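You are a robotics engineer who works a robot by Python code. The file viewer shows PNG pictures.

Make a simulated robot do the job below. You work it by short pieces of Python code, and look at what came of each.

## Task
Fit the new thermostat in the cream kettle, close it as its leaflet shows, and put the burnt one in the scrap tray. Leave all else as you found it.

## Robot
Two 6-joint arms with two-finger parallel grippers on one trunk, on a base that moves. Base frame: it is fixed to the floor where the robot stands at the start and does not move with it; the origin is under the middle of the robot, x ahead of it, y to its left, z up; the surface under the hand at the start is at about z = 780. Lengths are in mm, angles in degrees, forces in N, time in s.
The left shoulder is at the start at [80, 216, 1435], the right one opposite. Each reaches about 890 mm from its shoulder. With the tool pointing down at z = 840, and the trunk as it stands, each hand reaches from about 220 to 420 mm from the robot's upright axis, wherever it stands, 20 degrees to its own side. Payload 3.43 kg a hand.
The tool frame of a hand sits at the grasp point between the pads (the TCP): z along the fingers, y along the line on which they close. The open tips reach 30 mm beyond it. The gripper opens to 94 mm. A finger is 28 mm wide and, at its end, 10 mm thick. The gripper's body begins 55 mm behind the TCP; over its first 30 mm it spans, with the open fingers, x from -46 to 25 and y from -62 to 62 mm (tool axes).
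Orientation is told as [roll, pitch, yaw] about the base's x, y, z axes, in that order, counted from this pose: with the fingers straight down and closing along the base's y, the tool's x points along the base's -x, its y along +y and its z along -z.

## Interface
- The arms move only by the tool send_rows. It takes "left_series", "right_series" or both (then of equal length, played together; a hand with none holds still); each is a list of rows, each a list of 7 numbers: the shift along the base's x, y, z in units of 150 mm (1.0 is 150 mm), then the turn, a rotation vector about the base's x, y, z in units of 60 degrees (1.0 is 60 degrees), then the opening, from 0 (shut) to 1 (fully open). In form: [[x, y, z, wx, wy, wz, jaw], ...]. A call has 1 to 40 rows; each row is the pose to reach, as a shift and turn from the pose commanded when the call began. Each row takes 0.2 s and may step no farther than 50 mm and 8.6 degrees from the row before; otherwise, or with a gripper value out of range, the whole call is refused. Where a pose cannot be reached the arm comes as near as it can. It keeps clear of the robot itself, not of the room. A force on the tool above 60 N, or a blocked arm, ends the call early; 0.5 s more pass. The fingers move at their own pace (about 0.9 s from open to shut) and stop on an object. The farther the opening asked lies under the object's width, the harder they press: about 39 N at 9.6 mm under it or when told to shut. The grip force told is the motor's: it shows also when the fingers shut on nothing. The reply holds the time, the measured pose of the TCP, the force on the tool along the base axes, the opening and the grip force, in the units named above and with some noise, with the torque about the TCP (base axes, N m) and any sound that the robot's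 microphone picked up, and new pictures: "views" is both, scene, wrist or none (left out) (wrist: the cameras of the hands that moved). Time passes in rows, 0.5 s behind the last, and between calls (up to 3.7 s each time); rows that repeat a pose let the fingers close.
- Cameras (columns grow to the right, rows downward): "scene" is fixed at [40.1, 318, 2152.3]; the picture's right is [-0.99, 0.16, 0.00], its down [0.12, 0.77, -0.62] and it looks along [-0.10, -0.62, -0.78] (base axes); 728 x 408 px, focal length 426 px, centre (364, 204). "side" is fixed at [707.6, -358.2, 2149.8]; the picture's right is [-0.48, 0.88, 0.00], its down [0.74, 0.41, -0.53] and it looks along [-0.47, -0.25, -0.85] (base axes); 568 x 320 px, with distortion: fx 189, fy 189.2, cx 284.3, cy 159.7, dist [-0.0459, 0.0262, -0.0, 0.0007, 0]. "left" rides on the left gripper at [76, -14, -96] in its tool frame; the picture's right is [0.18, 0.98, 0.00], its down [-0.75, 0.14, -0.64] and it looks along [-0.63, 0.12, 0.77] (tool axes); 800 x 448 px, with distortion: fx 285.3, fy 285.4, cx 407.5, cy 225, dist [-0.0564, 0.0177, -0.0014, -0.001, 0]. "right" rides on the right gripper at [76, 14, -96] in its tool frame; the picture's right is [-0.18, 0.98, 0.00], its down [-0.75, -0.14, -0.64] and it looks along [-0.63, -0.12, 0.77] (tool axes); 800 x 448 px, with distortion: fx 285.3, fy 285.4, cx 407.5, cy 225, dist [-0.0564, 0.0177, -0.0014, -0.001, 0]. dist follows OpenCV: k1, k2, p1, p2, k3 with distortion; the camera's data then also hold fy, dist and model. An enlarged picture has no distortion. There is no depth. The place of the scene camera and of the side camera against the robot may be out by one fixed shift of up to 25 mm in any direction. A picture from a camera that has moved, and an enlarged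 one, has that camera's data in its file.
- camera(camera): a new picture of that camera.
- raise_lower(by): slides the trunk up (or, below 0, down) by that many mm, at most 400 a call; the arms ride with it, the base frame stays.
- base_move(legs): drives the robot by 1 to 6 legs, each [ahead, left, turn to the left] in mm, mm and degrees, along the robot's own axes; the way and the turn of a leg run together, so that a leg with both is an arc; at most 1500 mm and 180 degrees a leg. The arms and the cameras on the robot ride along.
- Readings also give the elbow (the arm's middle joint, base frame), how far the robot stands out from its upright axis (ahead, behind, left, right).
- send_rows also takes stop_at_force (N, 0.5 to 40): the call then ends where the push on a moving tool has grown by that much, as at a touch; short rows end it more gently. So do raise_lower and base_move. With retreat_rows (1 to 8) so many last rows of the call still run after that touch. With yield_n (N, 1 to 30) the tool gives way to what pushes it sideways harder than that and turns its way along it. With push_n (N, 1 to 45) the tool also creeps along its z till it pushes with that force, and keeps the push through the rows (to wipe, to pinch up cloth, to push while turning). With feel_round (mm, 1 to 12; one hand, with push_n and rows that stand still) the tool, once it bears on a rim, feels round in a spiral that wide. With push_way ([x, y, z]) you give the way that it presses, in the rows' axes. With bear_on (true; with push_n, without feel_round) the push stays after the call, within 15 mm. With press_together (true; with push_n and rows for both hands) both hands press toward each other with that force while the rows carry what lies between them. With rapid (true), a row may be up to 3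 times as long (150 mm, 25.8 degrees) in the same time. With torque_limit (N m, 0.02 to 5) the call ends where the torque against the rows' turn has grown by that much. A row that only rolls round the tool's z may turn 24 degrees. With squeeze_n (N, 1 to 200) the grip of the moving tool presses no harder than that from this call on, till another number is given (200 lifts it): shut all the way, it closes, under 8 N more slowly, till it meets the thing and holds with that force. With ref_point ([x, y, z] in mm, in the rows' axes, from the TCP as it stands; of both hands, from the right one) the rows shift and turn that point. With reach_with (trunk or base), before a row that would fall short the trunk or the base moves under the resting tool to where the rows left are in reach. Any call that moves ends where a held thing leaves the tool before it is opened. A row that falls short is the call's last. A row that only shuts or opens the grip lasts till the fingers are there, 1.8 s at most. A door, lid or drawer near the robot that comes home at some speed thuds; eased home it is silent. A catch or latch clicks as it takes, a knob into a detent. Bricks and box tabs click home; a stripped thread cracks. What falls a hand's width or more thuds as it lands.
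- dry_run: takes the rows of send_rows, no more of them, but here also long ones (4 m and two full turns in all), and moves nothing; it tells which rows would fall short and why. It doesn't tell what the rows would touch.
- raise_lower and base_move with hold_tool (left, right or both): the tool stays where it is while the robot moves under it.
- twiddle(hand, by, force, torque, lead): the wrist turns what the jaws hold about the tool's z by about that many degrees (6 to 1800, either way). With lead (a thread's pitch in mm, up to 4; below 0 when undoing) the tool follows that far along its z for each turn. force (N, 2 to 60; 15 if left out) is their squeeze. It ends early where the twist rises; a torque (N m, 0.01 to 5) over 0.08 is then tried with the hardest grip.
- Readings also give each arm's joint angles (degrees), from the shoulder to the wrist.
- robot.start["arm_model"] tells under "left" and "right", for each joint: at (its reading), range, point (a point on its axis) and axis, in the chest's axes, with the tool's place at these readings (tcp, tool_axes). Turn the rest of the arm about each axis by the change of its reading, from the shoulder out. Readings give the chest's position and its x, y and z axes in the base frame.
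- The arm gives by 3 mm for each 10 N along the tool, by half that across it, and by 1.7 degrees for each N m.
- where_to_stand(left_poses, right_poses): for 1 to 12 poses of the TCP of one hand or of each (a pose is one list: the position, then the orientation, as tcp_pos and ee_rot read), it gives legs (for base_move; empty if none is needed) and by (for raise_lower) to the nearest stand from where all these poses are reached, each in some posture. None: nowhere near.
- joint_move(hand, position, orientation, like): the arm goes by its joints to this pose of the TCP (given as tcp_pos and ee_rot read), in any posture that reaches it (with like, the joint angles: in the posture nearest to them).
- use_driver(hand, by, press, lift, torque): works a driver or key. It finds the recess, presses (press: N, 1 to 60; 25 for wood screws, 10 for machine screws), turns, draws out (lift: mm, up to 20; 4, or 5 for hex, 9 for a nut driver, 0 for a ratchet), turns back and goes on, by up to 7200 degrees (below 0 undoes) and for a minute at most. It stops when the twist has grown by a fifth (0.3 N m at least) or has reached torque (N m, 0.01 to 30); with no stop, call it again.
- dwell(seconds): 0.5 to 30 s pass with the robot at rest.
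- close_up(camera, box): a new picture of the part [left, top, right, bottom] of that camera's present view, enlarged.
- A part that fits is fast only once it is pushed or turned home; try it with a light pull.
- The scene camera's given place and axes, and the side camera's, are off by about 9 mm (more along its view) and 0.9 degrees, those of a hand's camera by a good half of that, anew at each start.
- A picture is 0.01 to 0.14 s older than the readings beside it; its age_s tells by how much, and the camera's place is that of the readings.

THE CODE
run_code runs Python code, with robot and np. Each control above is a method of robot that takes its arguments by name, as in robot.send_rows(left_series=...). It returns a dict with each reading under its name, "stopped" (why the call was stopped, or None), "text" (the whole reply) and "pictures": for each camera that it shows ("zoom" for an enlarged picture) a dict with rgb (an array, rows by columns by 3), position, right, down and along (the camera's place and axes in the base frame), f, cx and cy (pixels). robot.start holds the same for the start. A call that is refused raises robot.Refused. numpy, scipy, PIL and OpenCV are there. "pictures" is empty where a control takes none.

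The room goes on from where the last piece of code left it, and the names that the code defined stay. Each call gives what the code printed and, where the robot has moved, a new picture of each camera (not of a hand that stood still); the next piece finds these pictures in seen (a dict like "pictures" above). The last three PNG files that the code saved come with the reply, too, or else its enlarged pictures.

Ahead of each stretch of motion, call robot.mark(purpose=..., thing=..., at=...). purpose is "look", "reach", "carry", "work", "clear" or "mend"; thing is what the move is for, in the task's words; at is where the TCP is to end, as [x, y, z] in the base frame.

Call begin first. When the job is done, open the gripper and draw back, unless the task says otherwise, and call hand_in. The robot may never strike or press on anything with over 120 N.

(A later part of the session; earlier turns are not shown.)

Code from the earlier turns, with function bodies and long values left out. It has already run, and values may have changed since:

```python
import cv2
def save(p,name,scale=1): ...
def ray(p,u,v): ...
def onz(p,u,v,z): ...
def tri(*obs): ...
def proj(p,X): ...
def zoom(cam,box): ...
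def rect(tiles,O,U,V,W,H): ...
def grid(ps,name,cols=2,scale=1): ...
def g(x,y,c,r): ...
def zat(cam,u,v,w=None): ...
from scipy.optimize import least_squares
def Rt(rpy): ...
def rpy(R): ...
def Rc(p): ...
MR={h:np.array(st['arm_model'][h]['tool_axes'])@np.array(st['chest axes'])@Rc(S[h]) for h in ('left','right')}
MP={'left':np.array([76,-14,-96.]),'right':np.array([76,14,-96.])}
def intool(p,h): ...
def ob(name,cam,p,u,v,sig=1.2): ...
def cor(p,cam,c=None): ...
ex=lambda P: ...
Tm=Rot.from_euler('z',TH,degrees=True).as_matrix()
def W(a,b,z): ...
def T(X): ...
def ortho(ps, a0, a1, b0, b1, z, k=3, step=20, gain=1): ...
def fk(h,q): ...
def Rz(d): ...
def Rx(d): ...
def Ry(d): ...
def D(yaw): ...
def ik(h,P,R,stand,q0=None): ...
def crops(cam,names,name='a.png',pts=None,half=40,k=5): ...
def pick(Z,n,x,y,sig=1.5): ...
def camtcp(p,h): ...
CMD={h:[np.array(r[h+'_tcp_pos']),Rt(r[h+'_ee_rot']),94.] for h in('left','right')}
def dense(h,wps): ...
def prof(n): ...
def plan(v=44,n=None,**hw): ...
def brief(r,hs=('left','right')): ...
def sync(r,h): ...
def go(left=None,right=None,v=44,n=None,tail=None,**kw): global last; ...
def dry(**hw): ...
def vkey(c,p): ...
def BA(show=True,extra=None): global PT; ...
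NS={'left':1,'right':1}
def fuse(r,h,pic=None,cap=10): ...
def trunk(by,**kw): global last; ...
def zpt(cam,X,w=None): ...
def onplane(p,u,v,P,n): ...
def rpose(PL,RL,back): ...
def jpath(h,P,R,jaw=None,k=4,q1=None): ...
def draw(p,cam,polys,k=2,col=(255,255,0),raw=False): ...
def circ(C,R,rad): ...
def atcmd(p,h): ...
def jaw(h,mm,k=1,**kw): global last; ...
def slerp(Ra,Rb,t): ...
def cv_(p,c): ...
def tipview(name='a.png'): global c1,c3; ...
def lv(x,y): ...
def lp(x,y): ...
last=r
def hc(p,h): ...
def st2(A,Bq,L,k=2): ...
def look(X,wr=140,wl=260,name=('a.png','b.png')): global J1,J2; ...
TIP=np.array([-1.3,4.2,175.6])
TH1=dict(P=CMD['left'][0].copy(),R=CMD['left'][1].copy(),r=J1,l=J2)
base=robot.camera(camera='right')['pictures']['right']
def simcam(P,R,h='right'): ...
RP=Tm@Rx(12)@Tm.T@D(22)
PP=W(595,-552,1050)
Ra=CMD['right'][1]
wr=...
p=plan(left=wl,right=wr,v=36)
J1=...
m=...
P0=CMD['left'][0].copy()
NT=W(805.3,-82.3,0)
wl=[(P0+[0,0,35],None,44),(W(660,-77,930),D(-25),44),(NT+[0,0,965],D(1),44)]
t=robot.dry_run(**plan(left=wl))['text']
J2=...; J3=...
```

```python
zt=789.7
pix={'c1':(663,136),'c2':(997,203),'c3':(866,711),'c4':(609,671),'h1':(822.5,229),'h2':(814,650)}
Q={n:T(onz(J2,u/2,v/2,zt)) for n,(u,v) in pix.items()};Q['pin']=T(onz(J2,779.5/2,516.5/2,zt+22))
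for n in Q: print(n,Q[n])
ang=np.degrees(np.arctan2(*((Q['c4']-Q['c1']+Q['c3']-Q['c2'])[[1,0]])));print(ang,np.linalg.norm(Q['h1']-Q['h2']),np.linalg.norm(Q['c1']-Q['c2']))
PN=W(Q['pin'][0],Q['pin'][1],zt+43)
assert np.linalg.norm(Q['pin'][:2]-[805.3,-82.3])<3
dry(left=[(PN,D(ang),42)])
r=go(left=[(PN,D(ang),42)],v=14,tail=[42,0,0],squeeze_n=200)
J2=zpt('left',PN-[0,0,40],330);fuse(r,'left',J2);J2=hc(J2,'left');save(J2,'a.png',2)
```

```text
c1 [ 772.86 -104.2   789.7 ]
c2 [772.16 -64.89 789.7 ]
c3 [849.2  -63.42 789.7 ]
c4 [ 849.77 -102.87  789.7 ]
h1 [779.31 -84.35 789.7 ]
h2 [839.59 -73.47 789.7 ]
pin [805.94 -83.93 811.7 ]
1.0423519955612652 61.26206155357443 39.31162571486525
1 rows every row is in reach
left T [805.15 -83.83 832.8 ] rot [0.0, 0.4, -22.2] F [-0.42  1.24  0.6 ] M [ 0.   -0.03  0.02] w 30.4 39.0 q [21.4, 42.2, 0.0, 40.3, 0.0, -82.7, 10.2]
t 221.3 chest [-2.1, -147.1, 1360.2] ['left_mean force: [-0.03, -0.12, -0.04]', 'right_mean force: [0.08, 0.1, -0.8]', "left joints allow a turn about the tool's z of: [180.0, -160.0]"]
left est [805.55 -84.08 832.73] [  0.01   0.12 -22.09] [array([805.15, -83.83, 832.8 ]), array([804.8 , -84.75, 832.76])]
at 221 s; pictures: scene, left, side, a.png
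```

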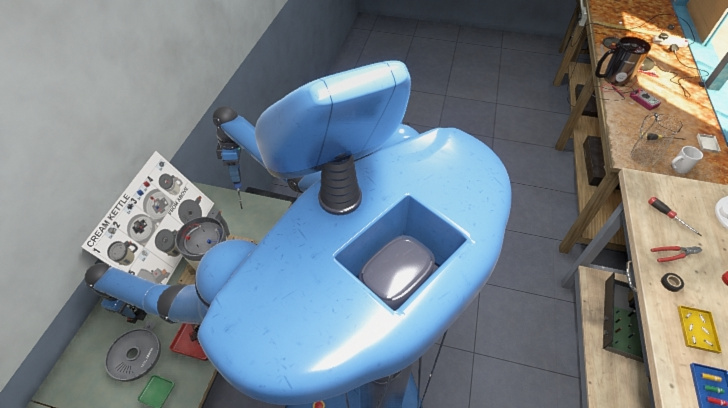

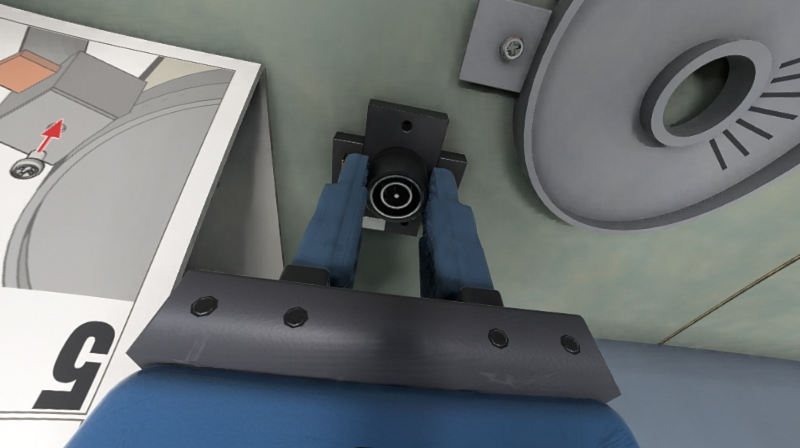

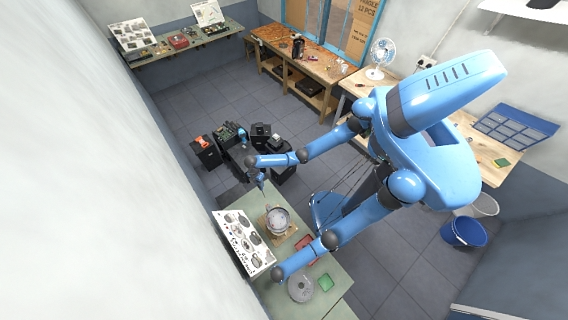

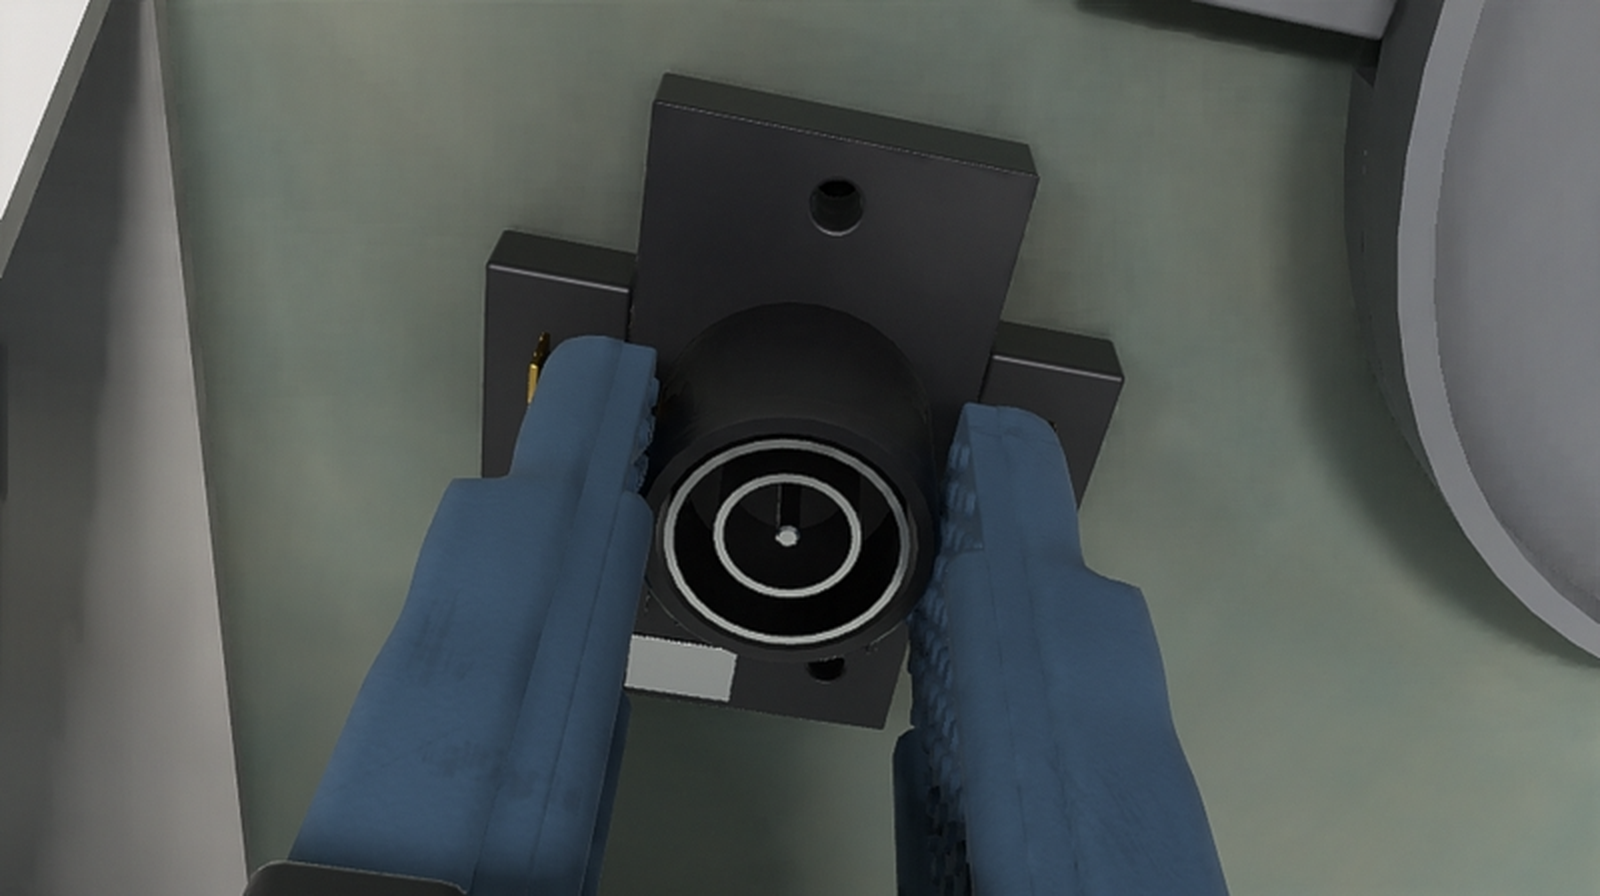

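```python
def tl(p): return cor(intool(p,'left'),'left')
for nm,p,px in (('old',TH1['l'],{'c1':(699,37),'c2':(1018,100),'c3':(886,554),'h1':(851,121),'pin':(808,395)}),('new',J2,{'c1':(653,101),'c2':(1039,177),'c3':(884,729),'h1':(836.5,207),'pin':(787,536)})):
    q={n:onz(tl(p),u/2,v/2,21 if n=='pin' else 43) for n,(u,v) in px.items()};print(nm,q,np.degrees(np.arctan2(*(q['c2']-q['c3'])[[1,0]])),np.linalg.norm(q['c1']-q['c2']),np.linalg.norm(q['c3']-q['c2']))
BASE=np.array([-0.2,0.1,52])
KCn=np.array([626.7,-312.3])
def tpose(da,z,phi,db=0,yaw=-89.8):
    R=Tm@Ry(-phi)@Tm.T@D(yaw);return (W(KCn[0]+da,KCn[1]+db,z)-R@BASE,R,0)
P_,R_,_=tpose(15,974,14);print('blue wing end',T(P_+R_@[0,-36,52]),'tcp',T(P_))
robot.mark(purpose='carry',thing='new thermostat',at=tpose(0,954,0)[0].tolist())
r=trunk(108,hold_tool='right')
wl=[(W(770,-100,1010),D(-15),0),(W(700,-190,1052),D(-55),0),tpose(20,1000,9,25,-86),tpose(16,992,14),tpose(16,981,14)]
t=robot.dry_run(**plan(left=wl,v=40))['text'];print(t)
if t.startswith('every'):
    r=go(left=wl,v=40)
    look(W(622,-315,968),170,400)
```

```text
old {'c1': array([ 34.04, -19.86,  43.  ]), 'c2': array([34.02, 19.77, 43.  ]), 'c3': array([-43.25,  19.38,  43.  ]), 'h1': array([27.53, -0.08, 43.  ]), 'pin': array([ 0.53, -0.33, 21.  ])} 0.2880473838050844 39.63201064681168 77.27223796861462
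new {'c1': array([ 33.48, -19.96,  43.  ]), 'c2': array([33.47, 19.49, 43.  ]), 'c3': array([-43.9 ,  19.75,  43.  ]), 'h1': array([26.53, -0.23, 43.  ]), 'pin': array([-0.03, -0.27, 21.  ])} -0.19178075385519397 39.456794607091524 77.37523533026004
blue wing end [ 606.67 -312.23  965.27] tcp [ 629.02 -312.1  1024.43]
left est [805.32 -83.61 940.14] [  0.05   0.25 -22.11] [array([805.7, -83.6, 940.4]), array([804.7 , -83.16, 939.29])]
right est [ 594.08 -550.98 1049.86] [10.91 -4.25 -1.71] [array([ 595.3 , -551.24, 1049.  ]), array([ 592.36, -550.94, 1050.64])]
left T [805.7 -83.6 940.4] rot [0.1, 0.4, -22.2] F [ 0.52 -0.21  1.1 ] M [-0.03  0.05  0.02] w 30.4 39.6 q [21.4, 42.1, 0.0, 40.6, 0.0, -82.9, 10.2]
right T [ 595.3  -551.24 1049.  ] rot [10.9, -4.3, -1.7] F [ 0.57  0.46 -1.  ] M [ 0.02 -0.05  0.02] w 29.9 38.7 q [-9.0, 51.1, 0.0, 42.4, 10.9, -97.8, -42.3]
t 223.4 chest [-2.6, -147.4, 1466.4] []
every row is in reach
left T [ 630.56 -312.24 1030.6 ] rot [13.7, -0.4, -112.9] F [-0.13  0.05  0.1 ] M [ 0.02 -0.    0.  ] w 30.4 38.9 q [-12.1, 21.2, 0.0, 91.6, -9.3, -102.1, -50.0]
t 227.2 chest [-2.0, -147.1, 1466.8] ["left joints allow a turn about the tool's z of: [120.0, -220.0]"]
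left est [ 629.97 -312.15 1031.17] [  13.9    -0.22 -112.92] [array([ 630.56, -312.24, 1030.6 ]), array([ 629.23, -312.2 , 1030.97])]
right est [ 594.45 -550.88 1049.82] [10.89 -4.25 -1.71] [array([ 595.3 , -551.24, 1049.  ]), array([ 594.74, -550.25, 1050.49])]
at 227 s; pictures: scene, left, side, a.png, b.png
```

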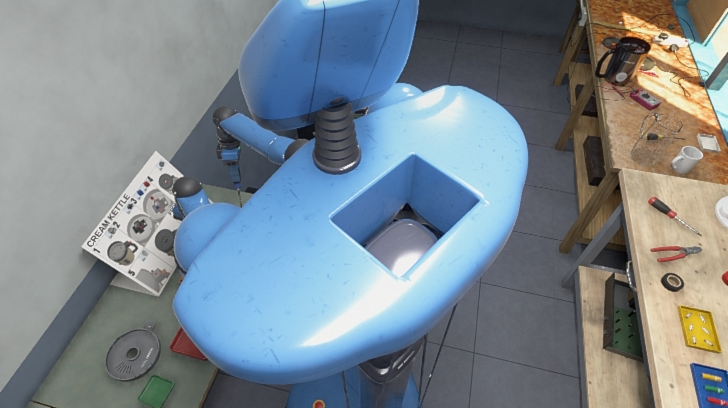

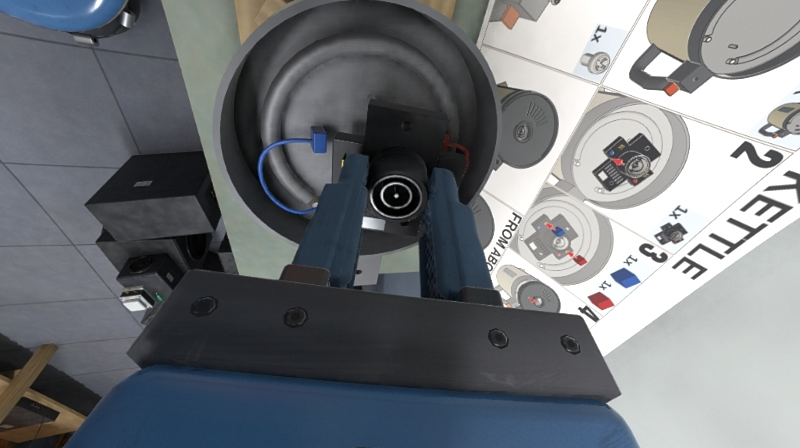

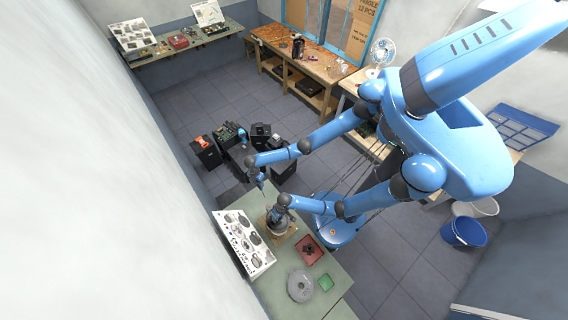

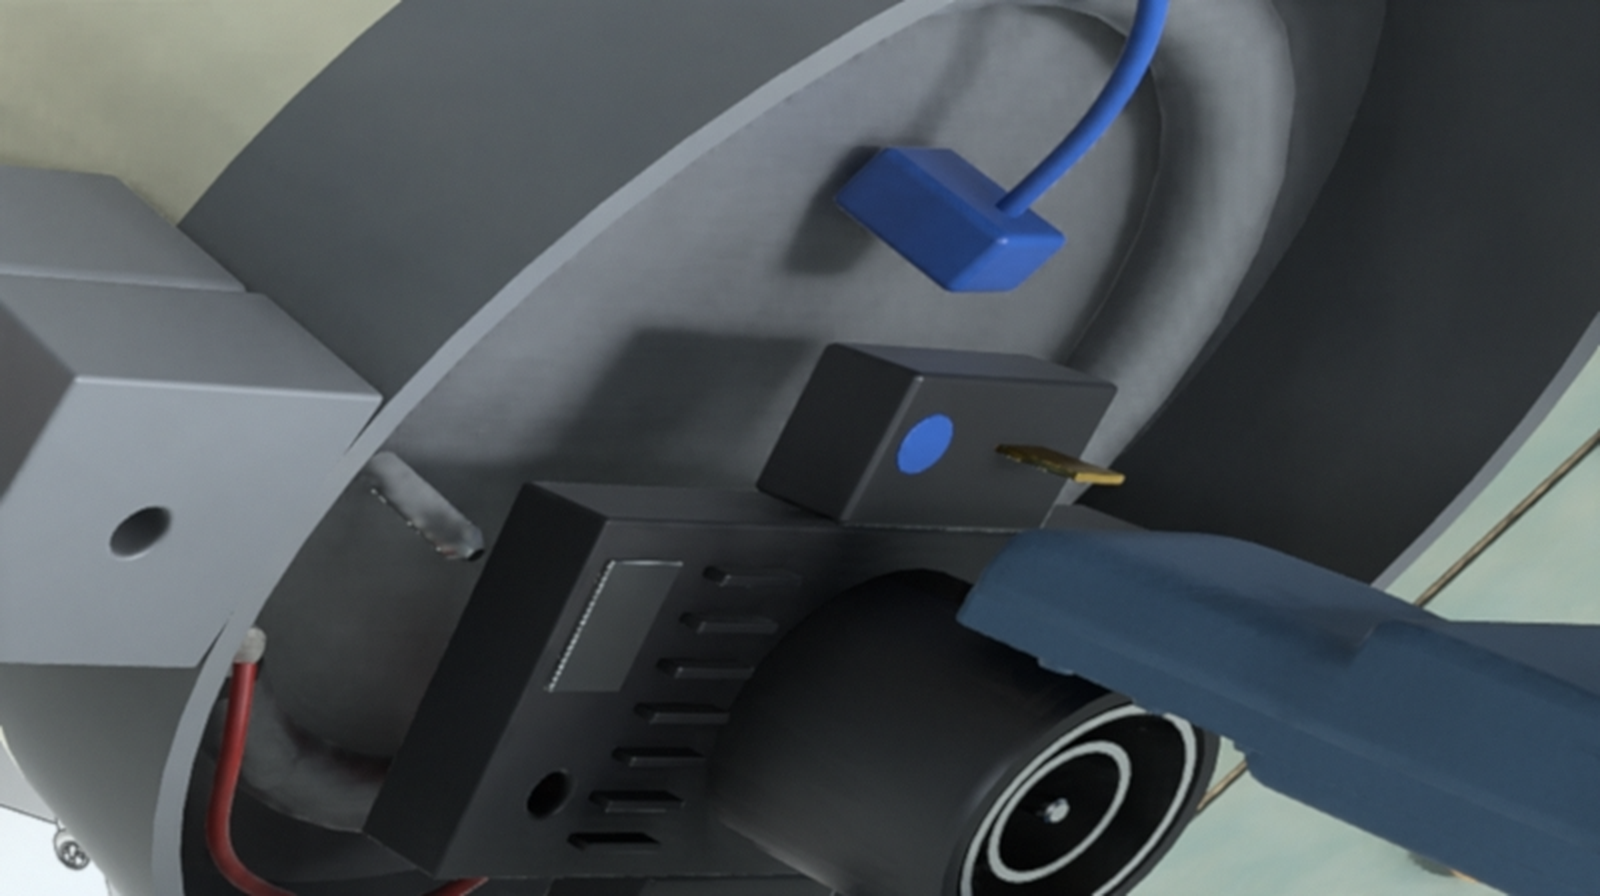

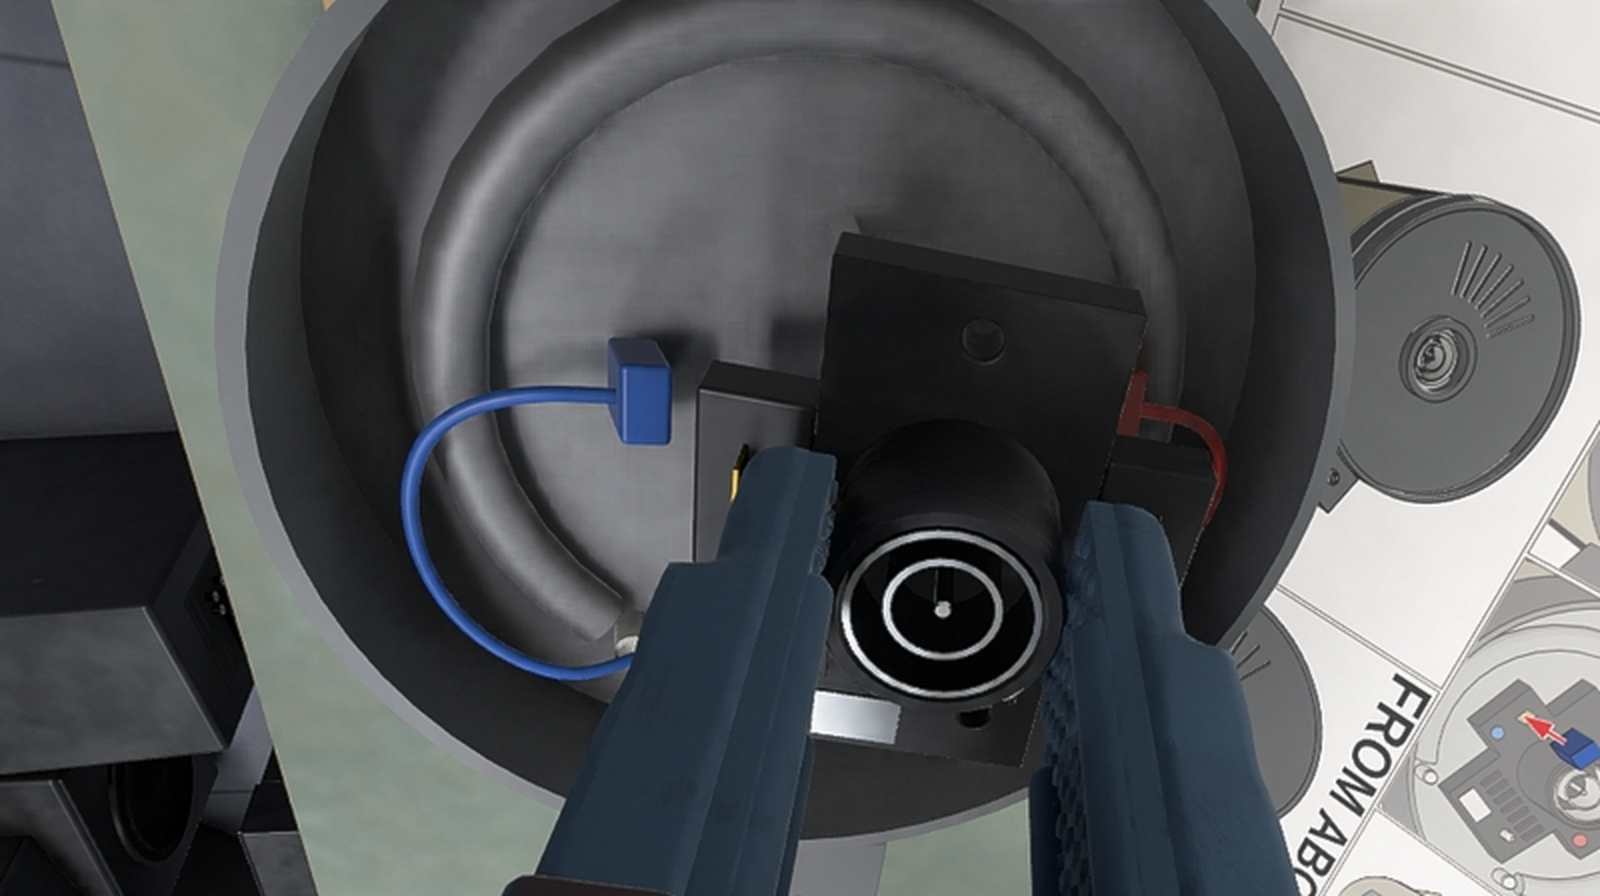

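```python
THM={'c1':[33.5,-19.96,43],'c2':[33.5,19.5,43],'c3':[-43.9,19.75,43],'c4':[-43.9,-19.7,43],'h1':[26.8,-.23,43],'h2':[-33.6,9.8,43],'pin':[-.03,-.27,21],'bd':[-8.9,-29.1,43.7],'rd':[-8.9,28.7,43.7]}
def fit_t(cam,pix,k=2,R=None,P=None,model=THM):
    P=CMD['left'][0] if P is None else P;R=CMD['left'][1] if R is None else R
    o=least_squares(lambda d:np.concatenate([proj(cam,P+Tm@d+R@np.array(model[n]))-np.array(uv)/k for n,uv in pix.items()]+[d/3]),np.zeros(3));print('shift',o.x,'res',o.fun.round(1));return o.x
d=fit_t(J1,{'c4':(609,520),'c3':(438,876),'h2':(550,795),'pin':(1057,810),'bd':(925,444)})
print('p2 by right',T(onz(J1,474/2,554/2,968.2)),'hole',T(onz(J1,140/2,533/2,981.3)))
m=st2(J1,J2,(('pin',(1057,810),(942.5,609)),('c3',(438,876),(1022,766)),('w',(1114,385),(699,390)),('B-a-b',(1003,240),(624,443)),('B+a-b',(951,290),(668,443)),('B-a+b',(1063,237),(623,365))))
print('model pin',T(CMD['left'][0]+CMD['left'][1]@THM['pin']))
def fit_circle(cam,C,rad,angs,sign,w=2.5,fixr=True,gain=1):
    g_=cv2.GaussianBlur(cam['rgb'].astype(np.float32).mean(2),(0,0),.8);pts=[]
    for t in np.radians(angs):
        rr=np.linspace(rad-w,rad+w,61);P=np.array([C+W(x*np.cos(t),x*np.sin(t),0) for x in rr]);uv=(proj(cam,P)-.5).astype(np.float32)
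        if uv.min()<2 or uv[:,0].max()>g_.shape[1]-3 or uv[:,1].max()>g_.shape[0]-3: continue
        s=cv2.remap(g_,uv[None,:,0],uv[None,:,1],cv2.INTER_CUBIC)[0];i=np.argmax(sign*(s[4:]-s[:-4]))+2;pts.append(uv[i]+.5)
    def res(x): return [np.linalg.norm(T(onz(cam,*p,x[2]))[:2]-x[:2])-rad for p in pts]
    o=least_squares(res,T(C),loss='soft_l1',f_scale=.15);print('circle',o.x,len(pts),np.median(np.abs(o.fun)).round(2));return o.x
angs=list(range(-35,216,5))+list(range(-100,-75,5))
c_old=fit_circle(TH1['l'],W(627,-313,982),73.5,angs,1)
c_new=fit_circle(J2,W(627,-313,982),73.5,angs,1)
print('old hub base',T(TH1['P']+TH1['R']@[.5,-.1,52]))
```

```text
shift [-0.36  0.21 -1.06] res [-0.3  0.8 -1.   0.9  3.  -1.1  1.9  0.5 -3.6 -1.1 -0.1  0.1 -0.4]
p2 by right [ 636.3  -346.95  968.2 ] hole [ 626.4  -405.66  981.3 ]
pin [ 634.67 -312.65 1009.78] [0.4, 0.4]
c3 [ 659.36 -356.11  993.72] [0.6, 0.6]
w [ 605.4  -299.84  979.35] [0.5, 0.5]
B-a-b [ 595.79 -313.49  969.45] [0.4, 0.4]
B+a-b [ 601.92 -313.44  968.68] [0.4, 0.4]
B-a+b [ 595.83 -302.69  967.34] [0.4, 0.4]
model pin [ 634.75 -312.24 1010.72]
circle [ 627.32 -312.98  979.92] 34 0.1
circle [ 627.19 -312.01  982.16] 41 0.07
old hub base [ 626.91 -312.7   962.82]
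at 227 s; pictures: none, as the robot has not moved
```

```python
r=go(left=[tpose(15,975,14),tpose(8,973.2,14),tpose(0,971.7,14)],v=4,stop_at_force=3)
look(W(618,-315,968),170,400)
c_new=fit_circle(J2,W(627,-313,982),73.5,angs,1);print('hub base',T(CMD['left'][0]+CMD['left'][1]@BASE))
```

```text
left T [ 614.37 -311.75 1022.  ] rot [13.7, -0.4, -112.9] F [-0.33 -0.25 -0.2 ] M [-0.   -0.04  0.01] w 30.4 39.2 q [-13.3, 19.1, 0.0, 93.2, -9.5, -101.9, -48.7]
t 229.2 chest [-2.5, -147.3, 1466.8] ["left joints allow a turn about the tool's z of: [120.0, -220.0]"]
left est [ 613.93 -312.03 1022.25] [  13.92   -0.14 -112.9 ] [array([ 614.37, -311.75, 1022.  ]), array([ 613.05, -311.96, 1023.13])]
right est [ 594.53 -550.91 1049.81] [10.89 -4.25 -1.71] [array([ 594.97, -551.49, 1049.  ]), array([ 594.43, -550.48, 1050.62])]
circle [ 626.83 -311.52  981.42] 41 0.06
hub base [ 626.54 -312.31  971.81]
at 229 s; pictures: scene, left, side, a.png, b.png
```

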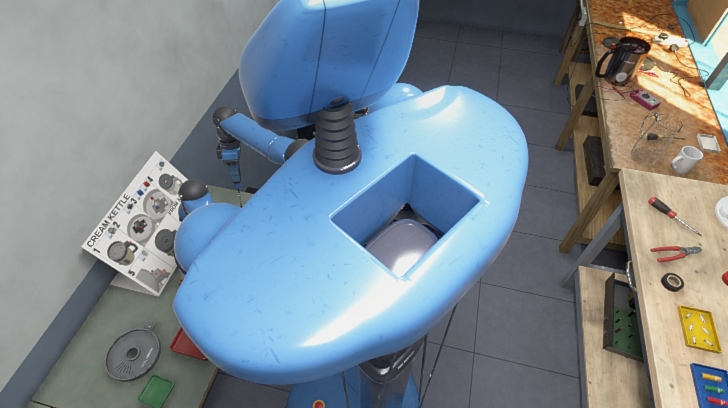

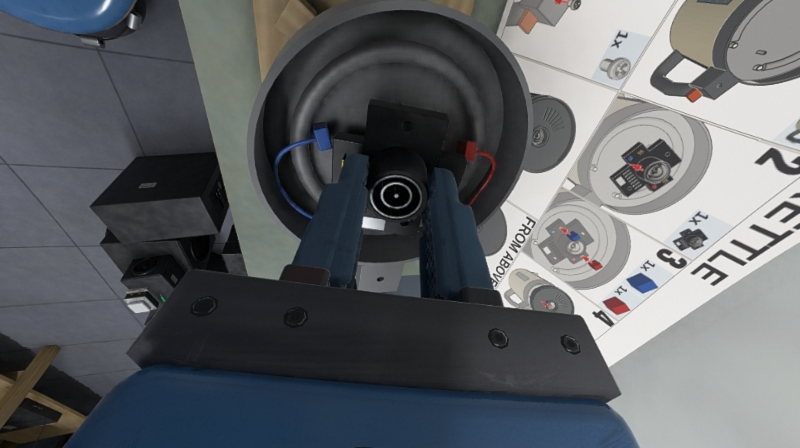

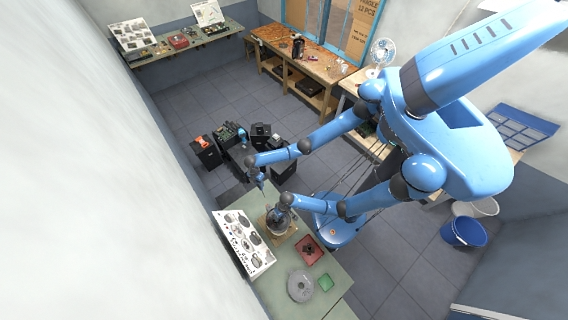

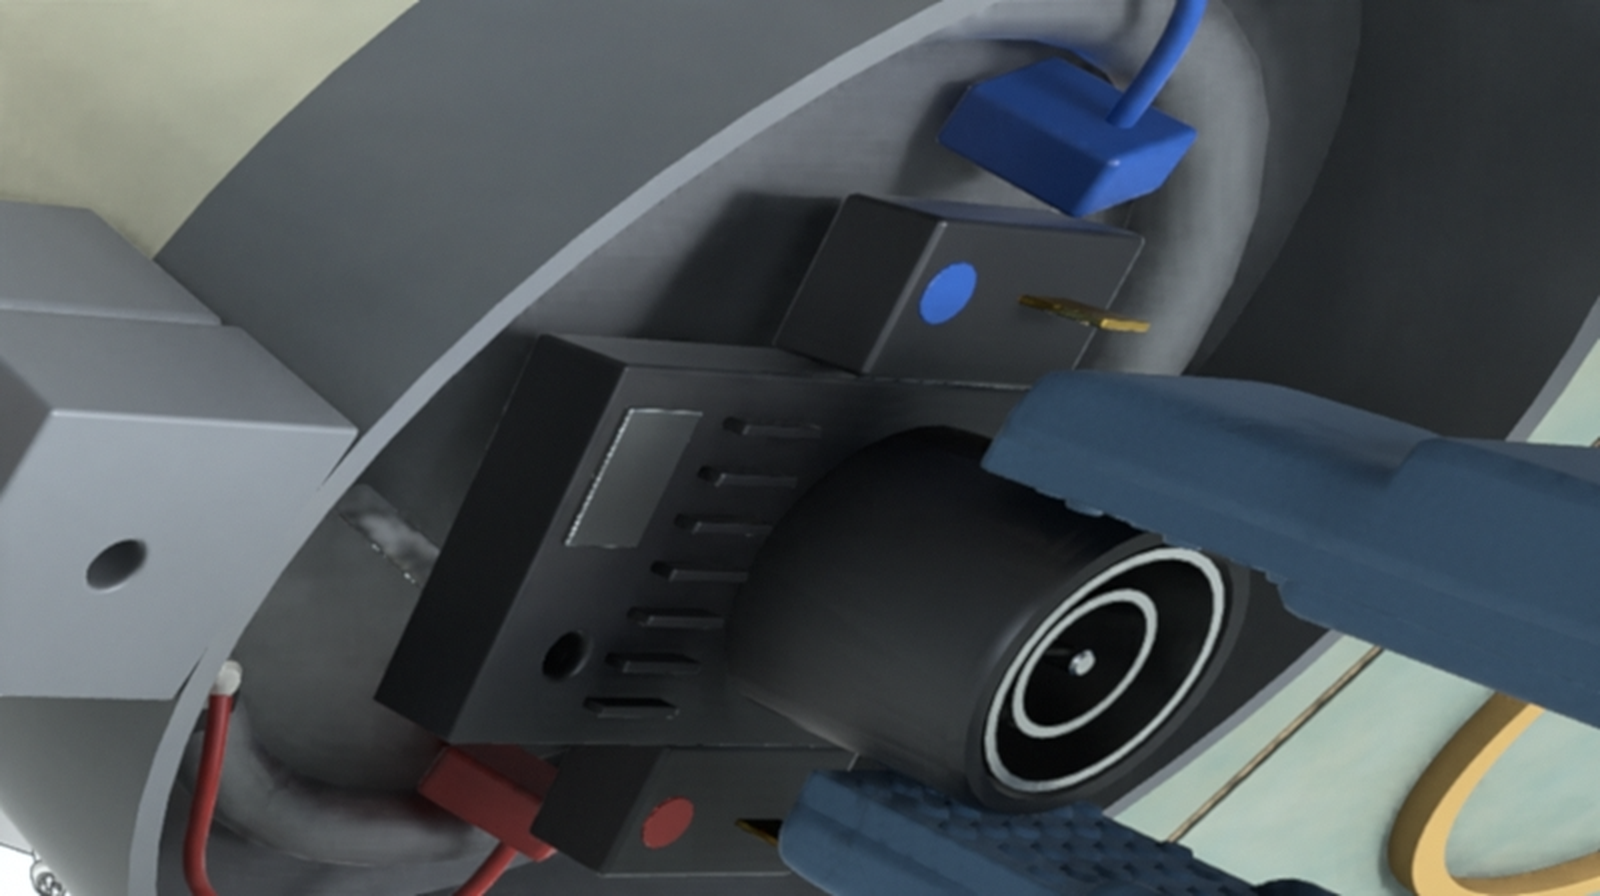

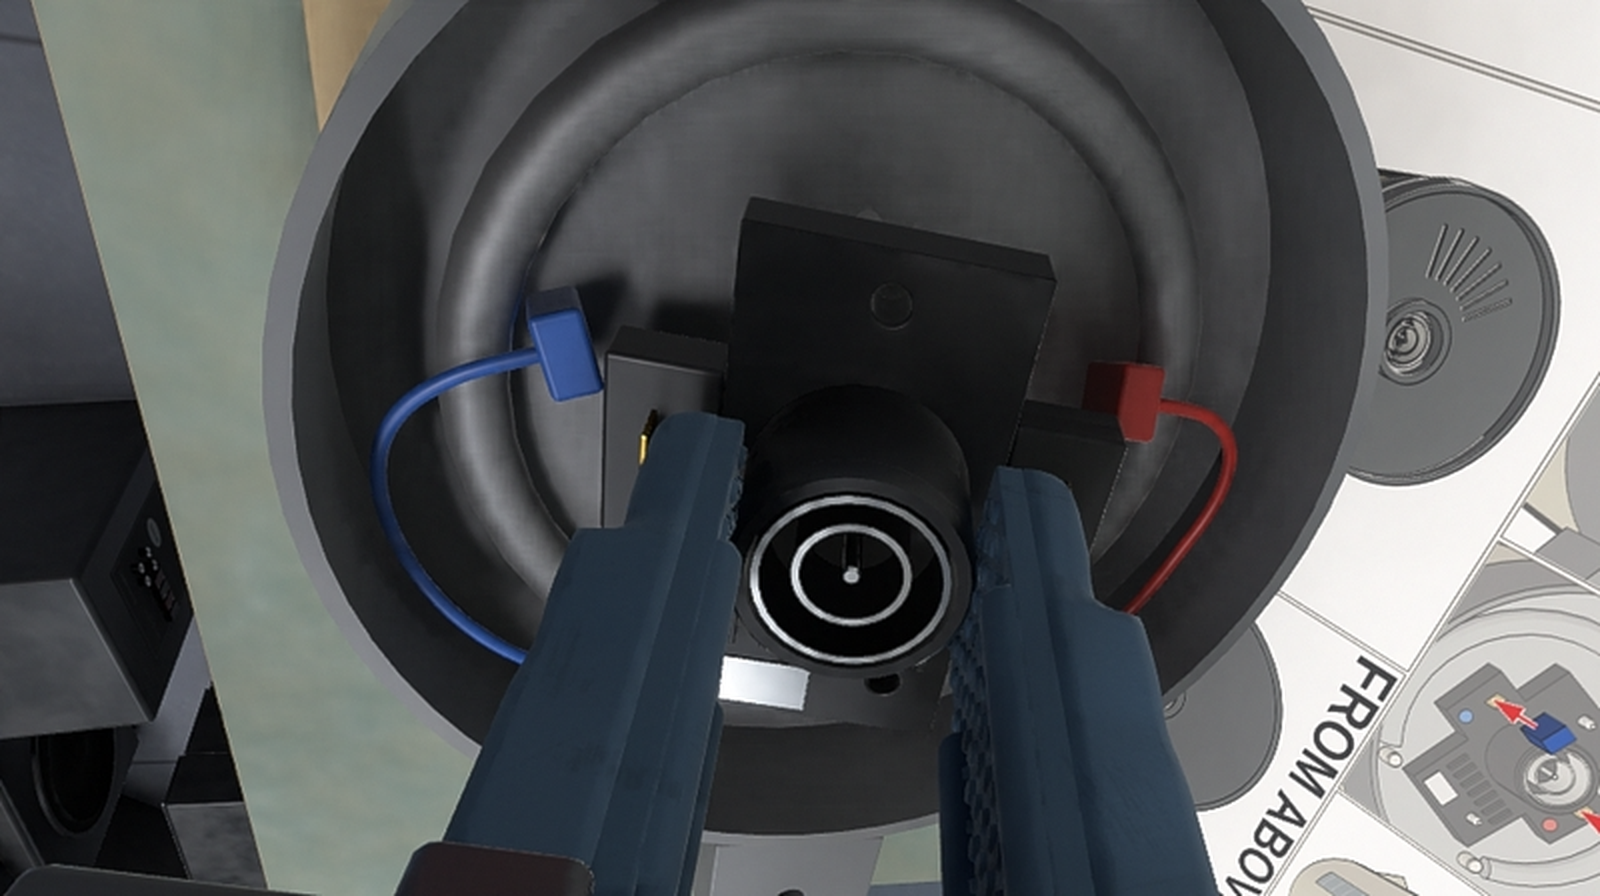

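```python
KCn=np.array([626.5,-311.7])
r=go(left=[tpose(0,969.3,9),tpose(0,966.5,4),tpose(0,963.5,0),tpose(0,957,0)],v=6,stop_at_force=4)
look(W(622,-315,965),170,400)
c_new=fit_circle(J2,W(627,-313,982),73.5,angs,1);print('hub base',T(CMD['left'][0]+CMD['left'][1]@BASE))
```

```text
left T [ 627.45 -311.83 1009.9 ] rot [0.0, 0.1, -113.1] F [-0.03  0.32  0.  ] M [-0.   -0.02  0.03] w 30.4 39.2 q [-8.5, 26.2, 0.0, 80.8, 0.0, -106.9, -50.8]
t 233.1 chest [-2.2, -147.0, 1467.0] ["left joints allow a turn about the tool's z of: [120.0, -220.0]"]
left est [ 626.64 -311.48 1009.11] [   0.01    0.01 -112.93] [array([ 627.45, -311.83, 1009.9 ]), array([ 627.49, -311.03, 1009.09])]
right est [ 594.55 -550.96 1049.8 ] [10.89 -4.25 -1.71] [array([ 594.92, -551.62, 1049.  ]), array([ 594.38, -550.6 , 1050.52])]
circle [ 626.33 -311.91  981.51] 40 0.09
hub base [ 626.75 -311.68  957.11]
at 233 s; pictures: scene, left, side, a.png, b.png
```

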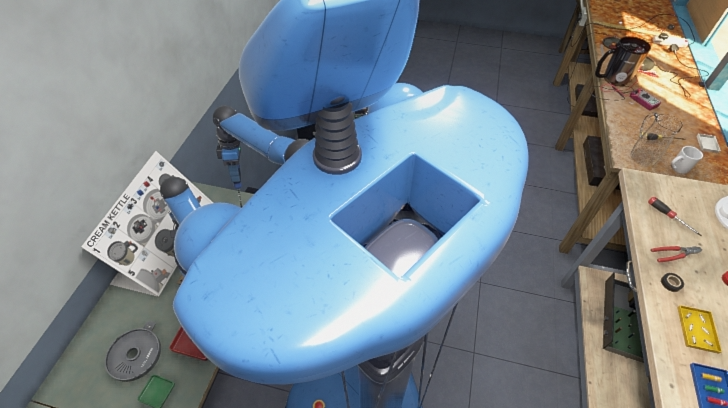

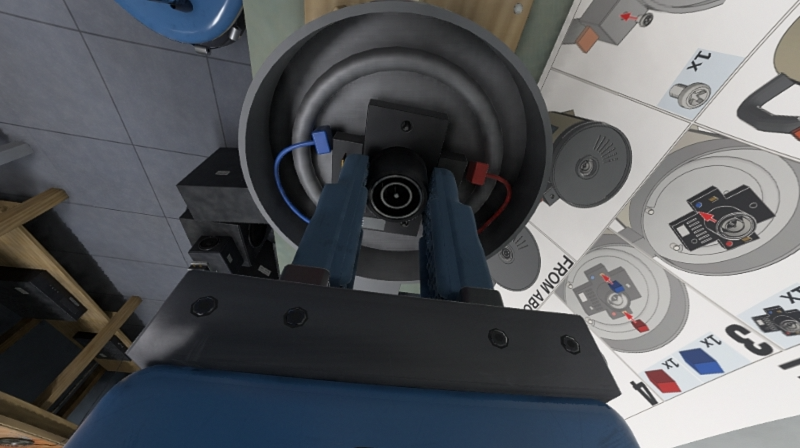

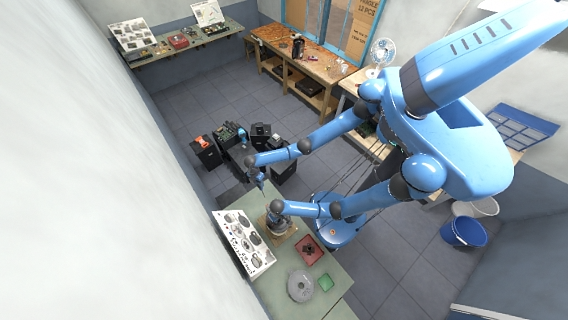

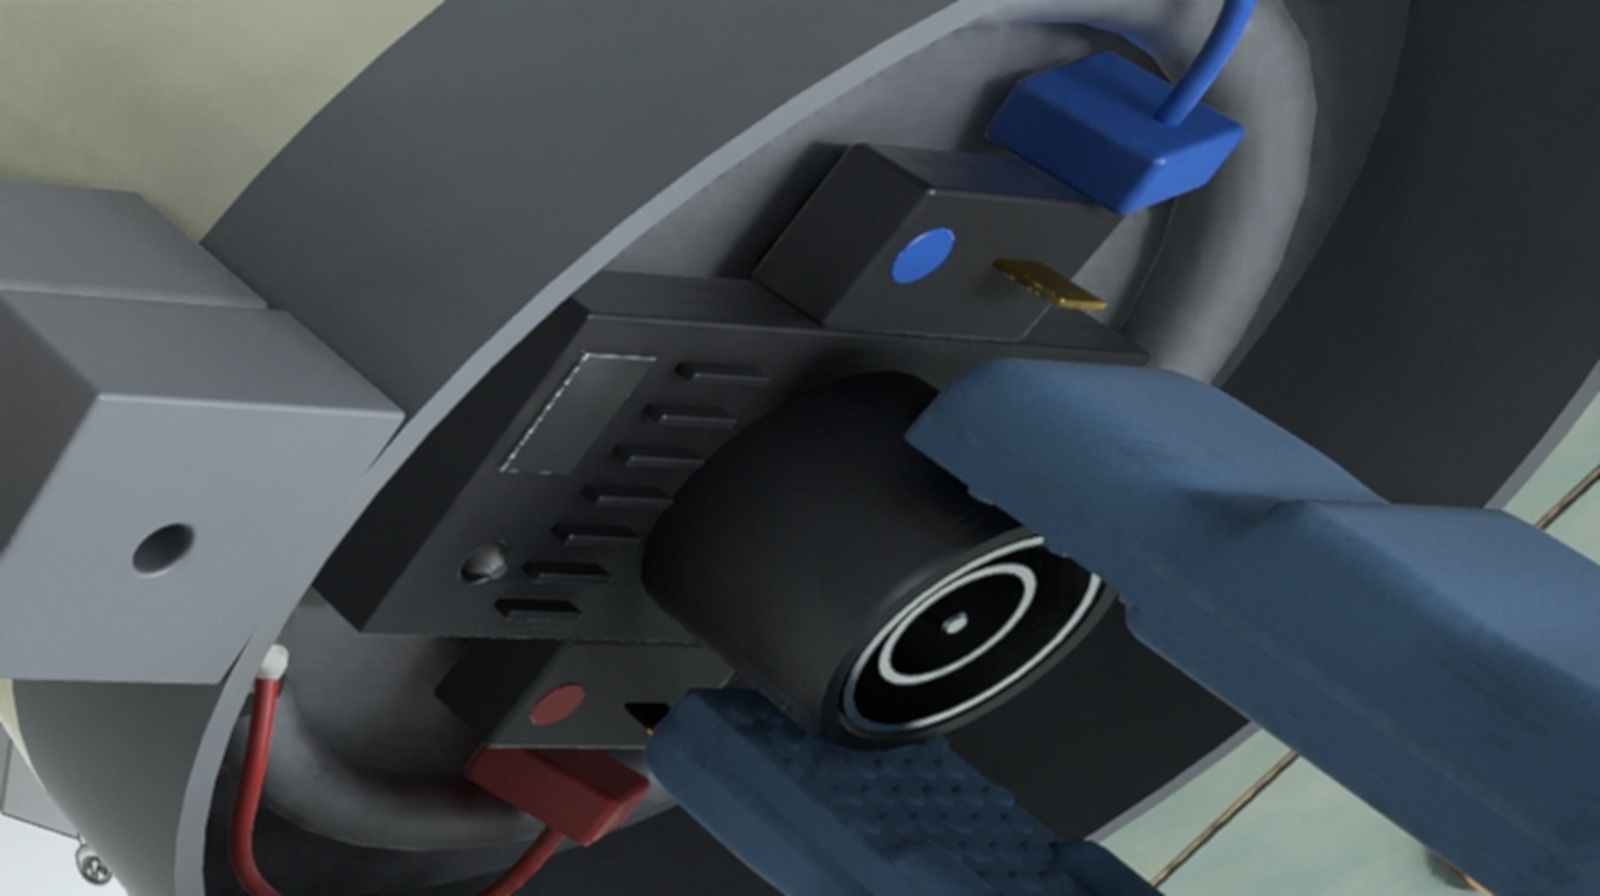

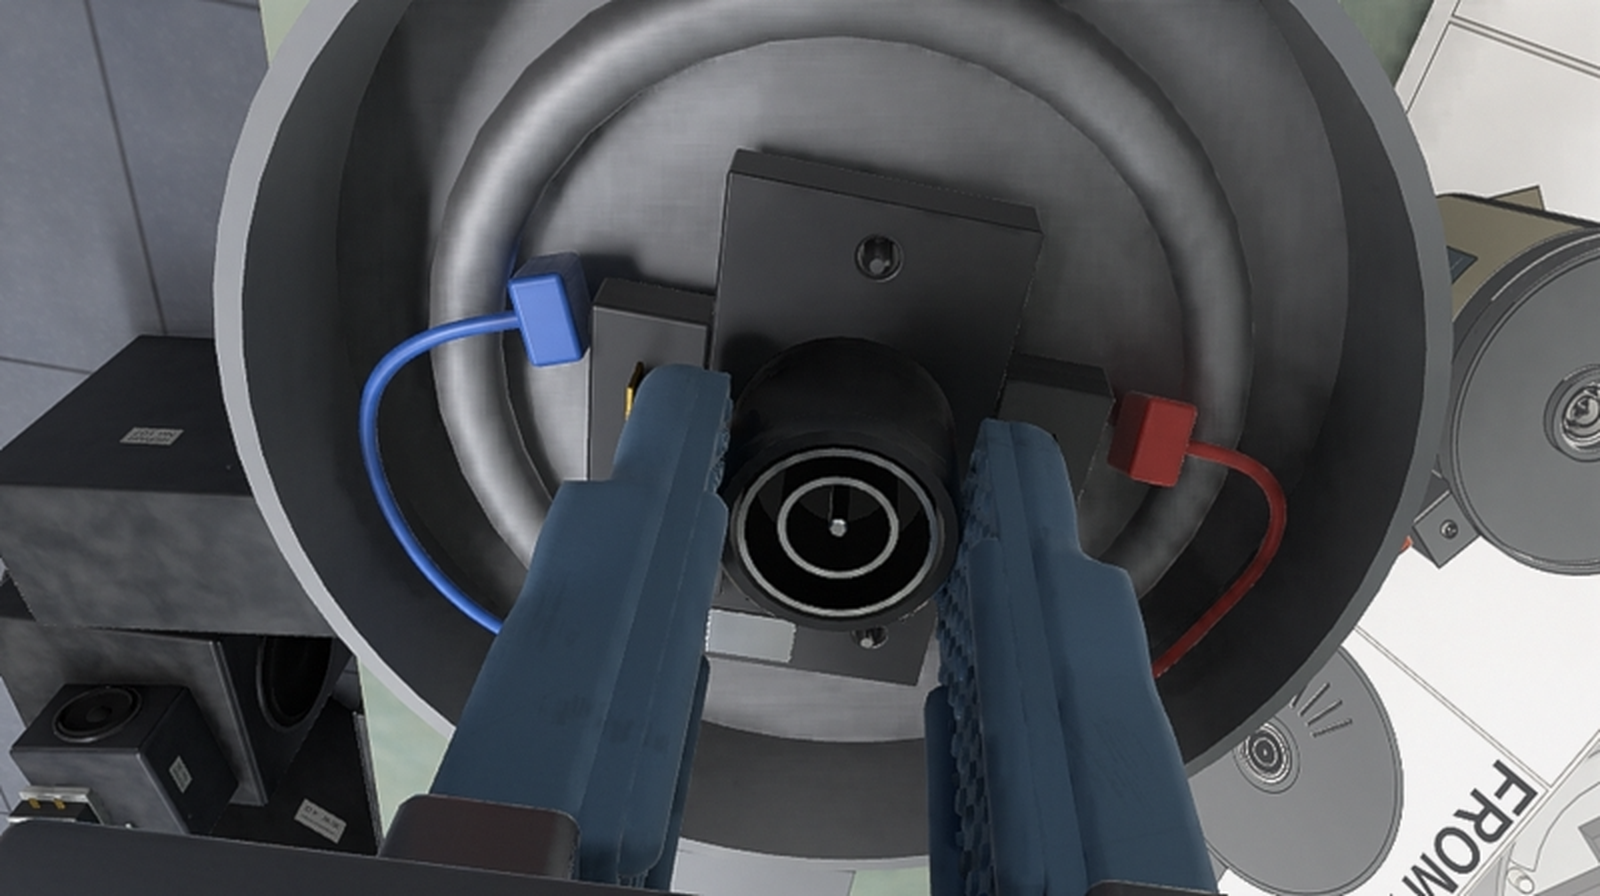

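```python
P0=CMD['left'][0].copy()
robot.mark(purpose='work',thing='new thermostat',at=(P0-[0,0,4]).tolist())
r=go(left=[(P0-[0,0,9],None,0)],v=2,stop_at_force=22,tail=[None,None])
a=zpt('right',W(628,-325,965));b=zpt('left',W(628,-300,965),300);grid([a,b],'a.png')
```

```text
left T [ 627.74 -311.49 1006.3 ] rot [0.0, 0.2, -113.0] F [ 0.25 -0.33  8.6 ] M [0.15 0.12 0.  ] w 30.4 38.4 q [-8.5, 26.3, 0.0, 79.8, 0.0, -106.2, -50.7]
t 235.1 chest [-5.1, -147.3, 1466.2] ['left_mean force: [-0.11, -0.31, 8.92]', 'right_mean force: [0.41, 0.09, -0.64]', "left joints allow a turn about the tool's z of: [120.0, -220.0]", 'heard: snap']
at 235 s; pictures: scene, left, side, a.png
```

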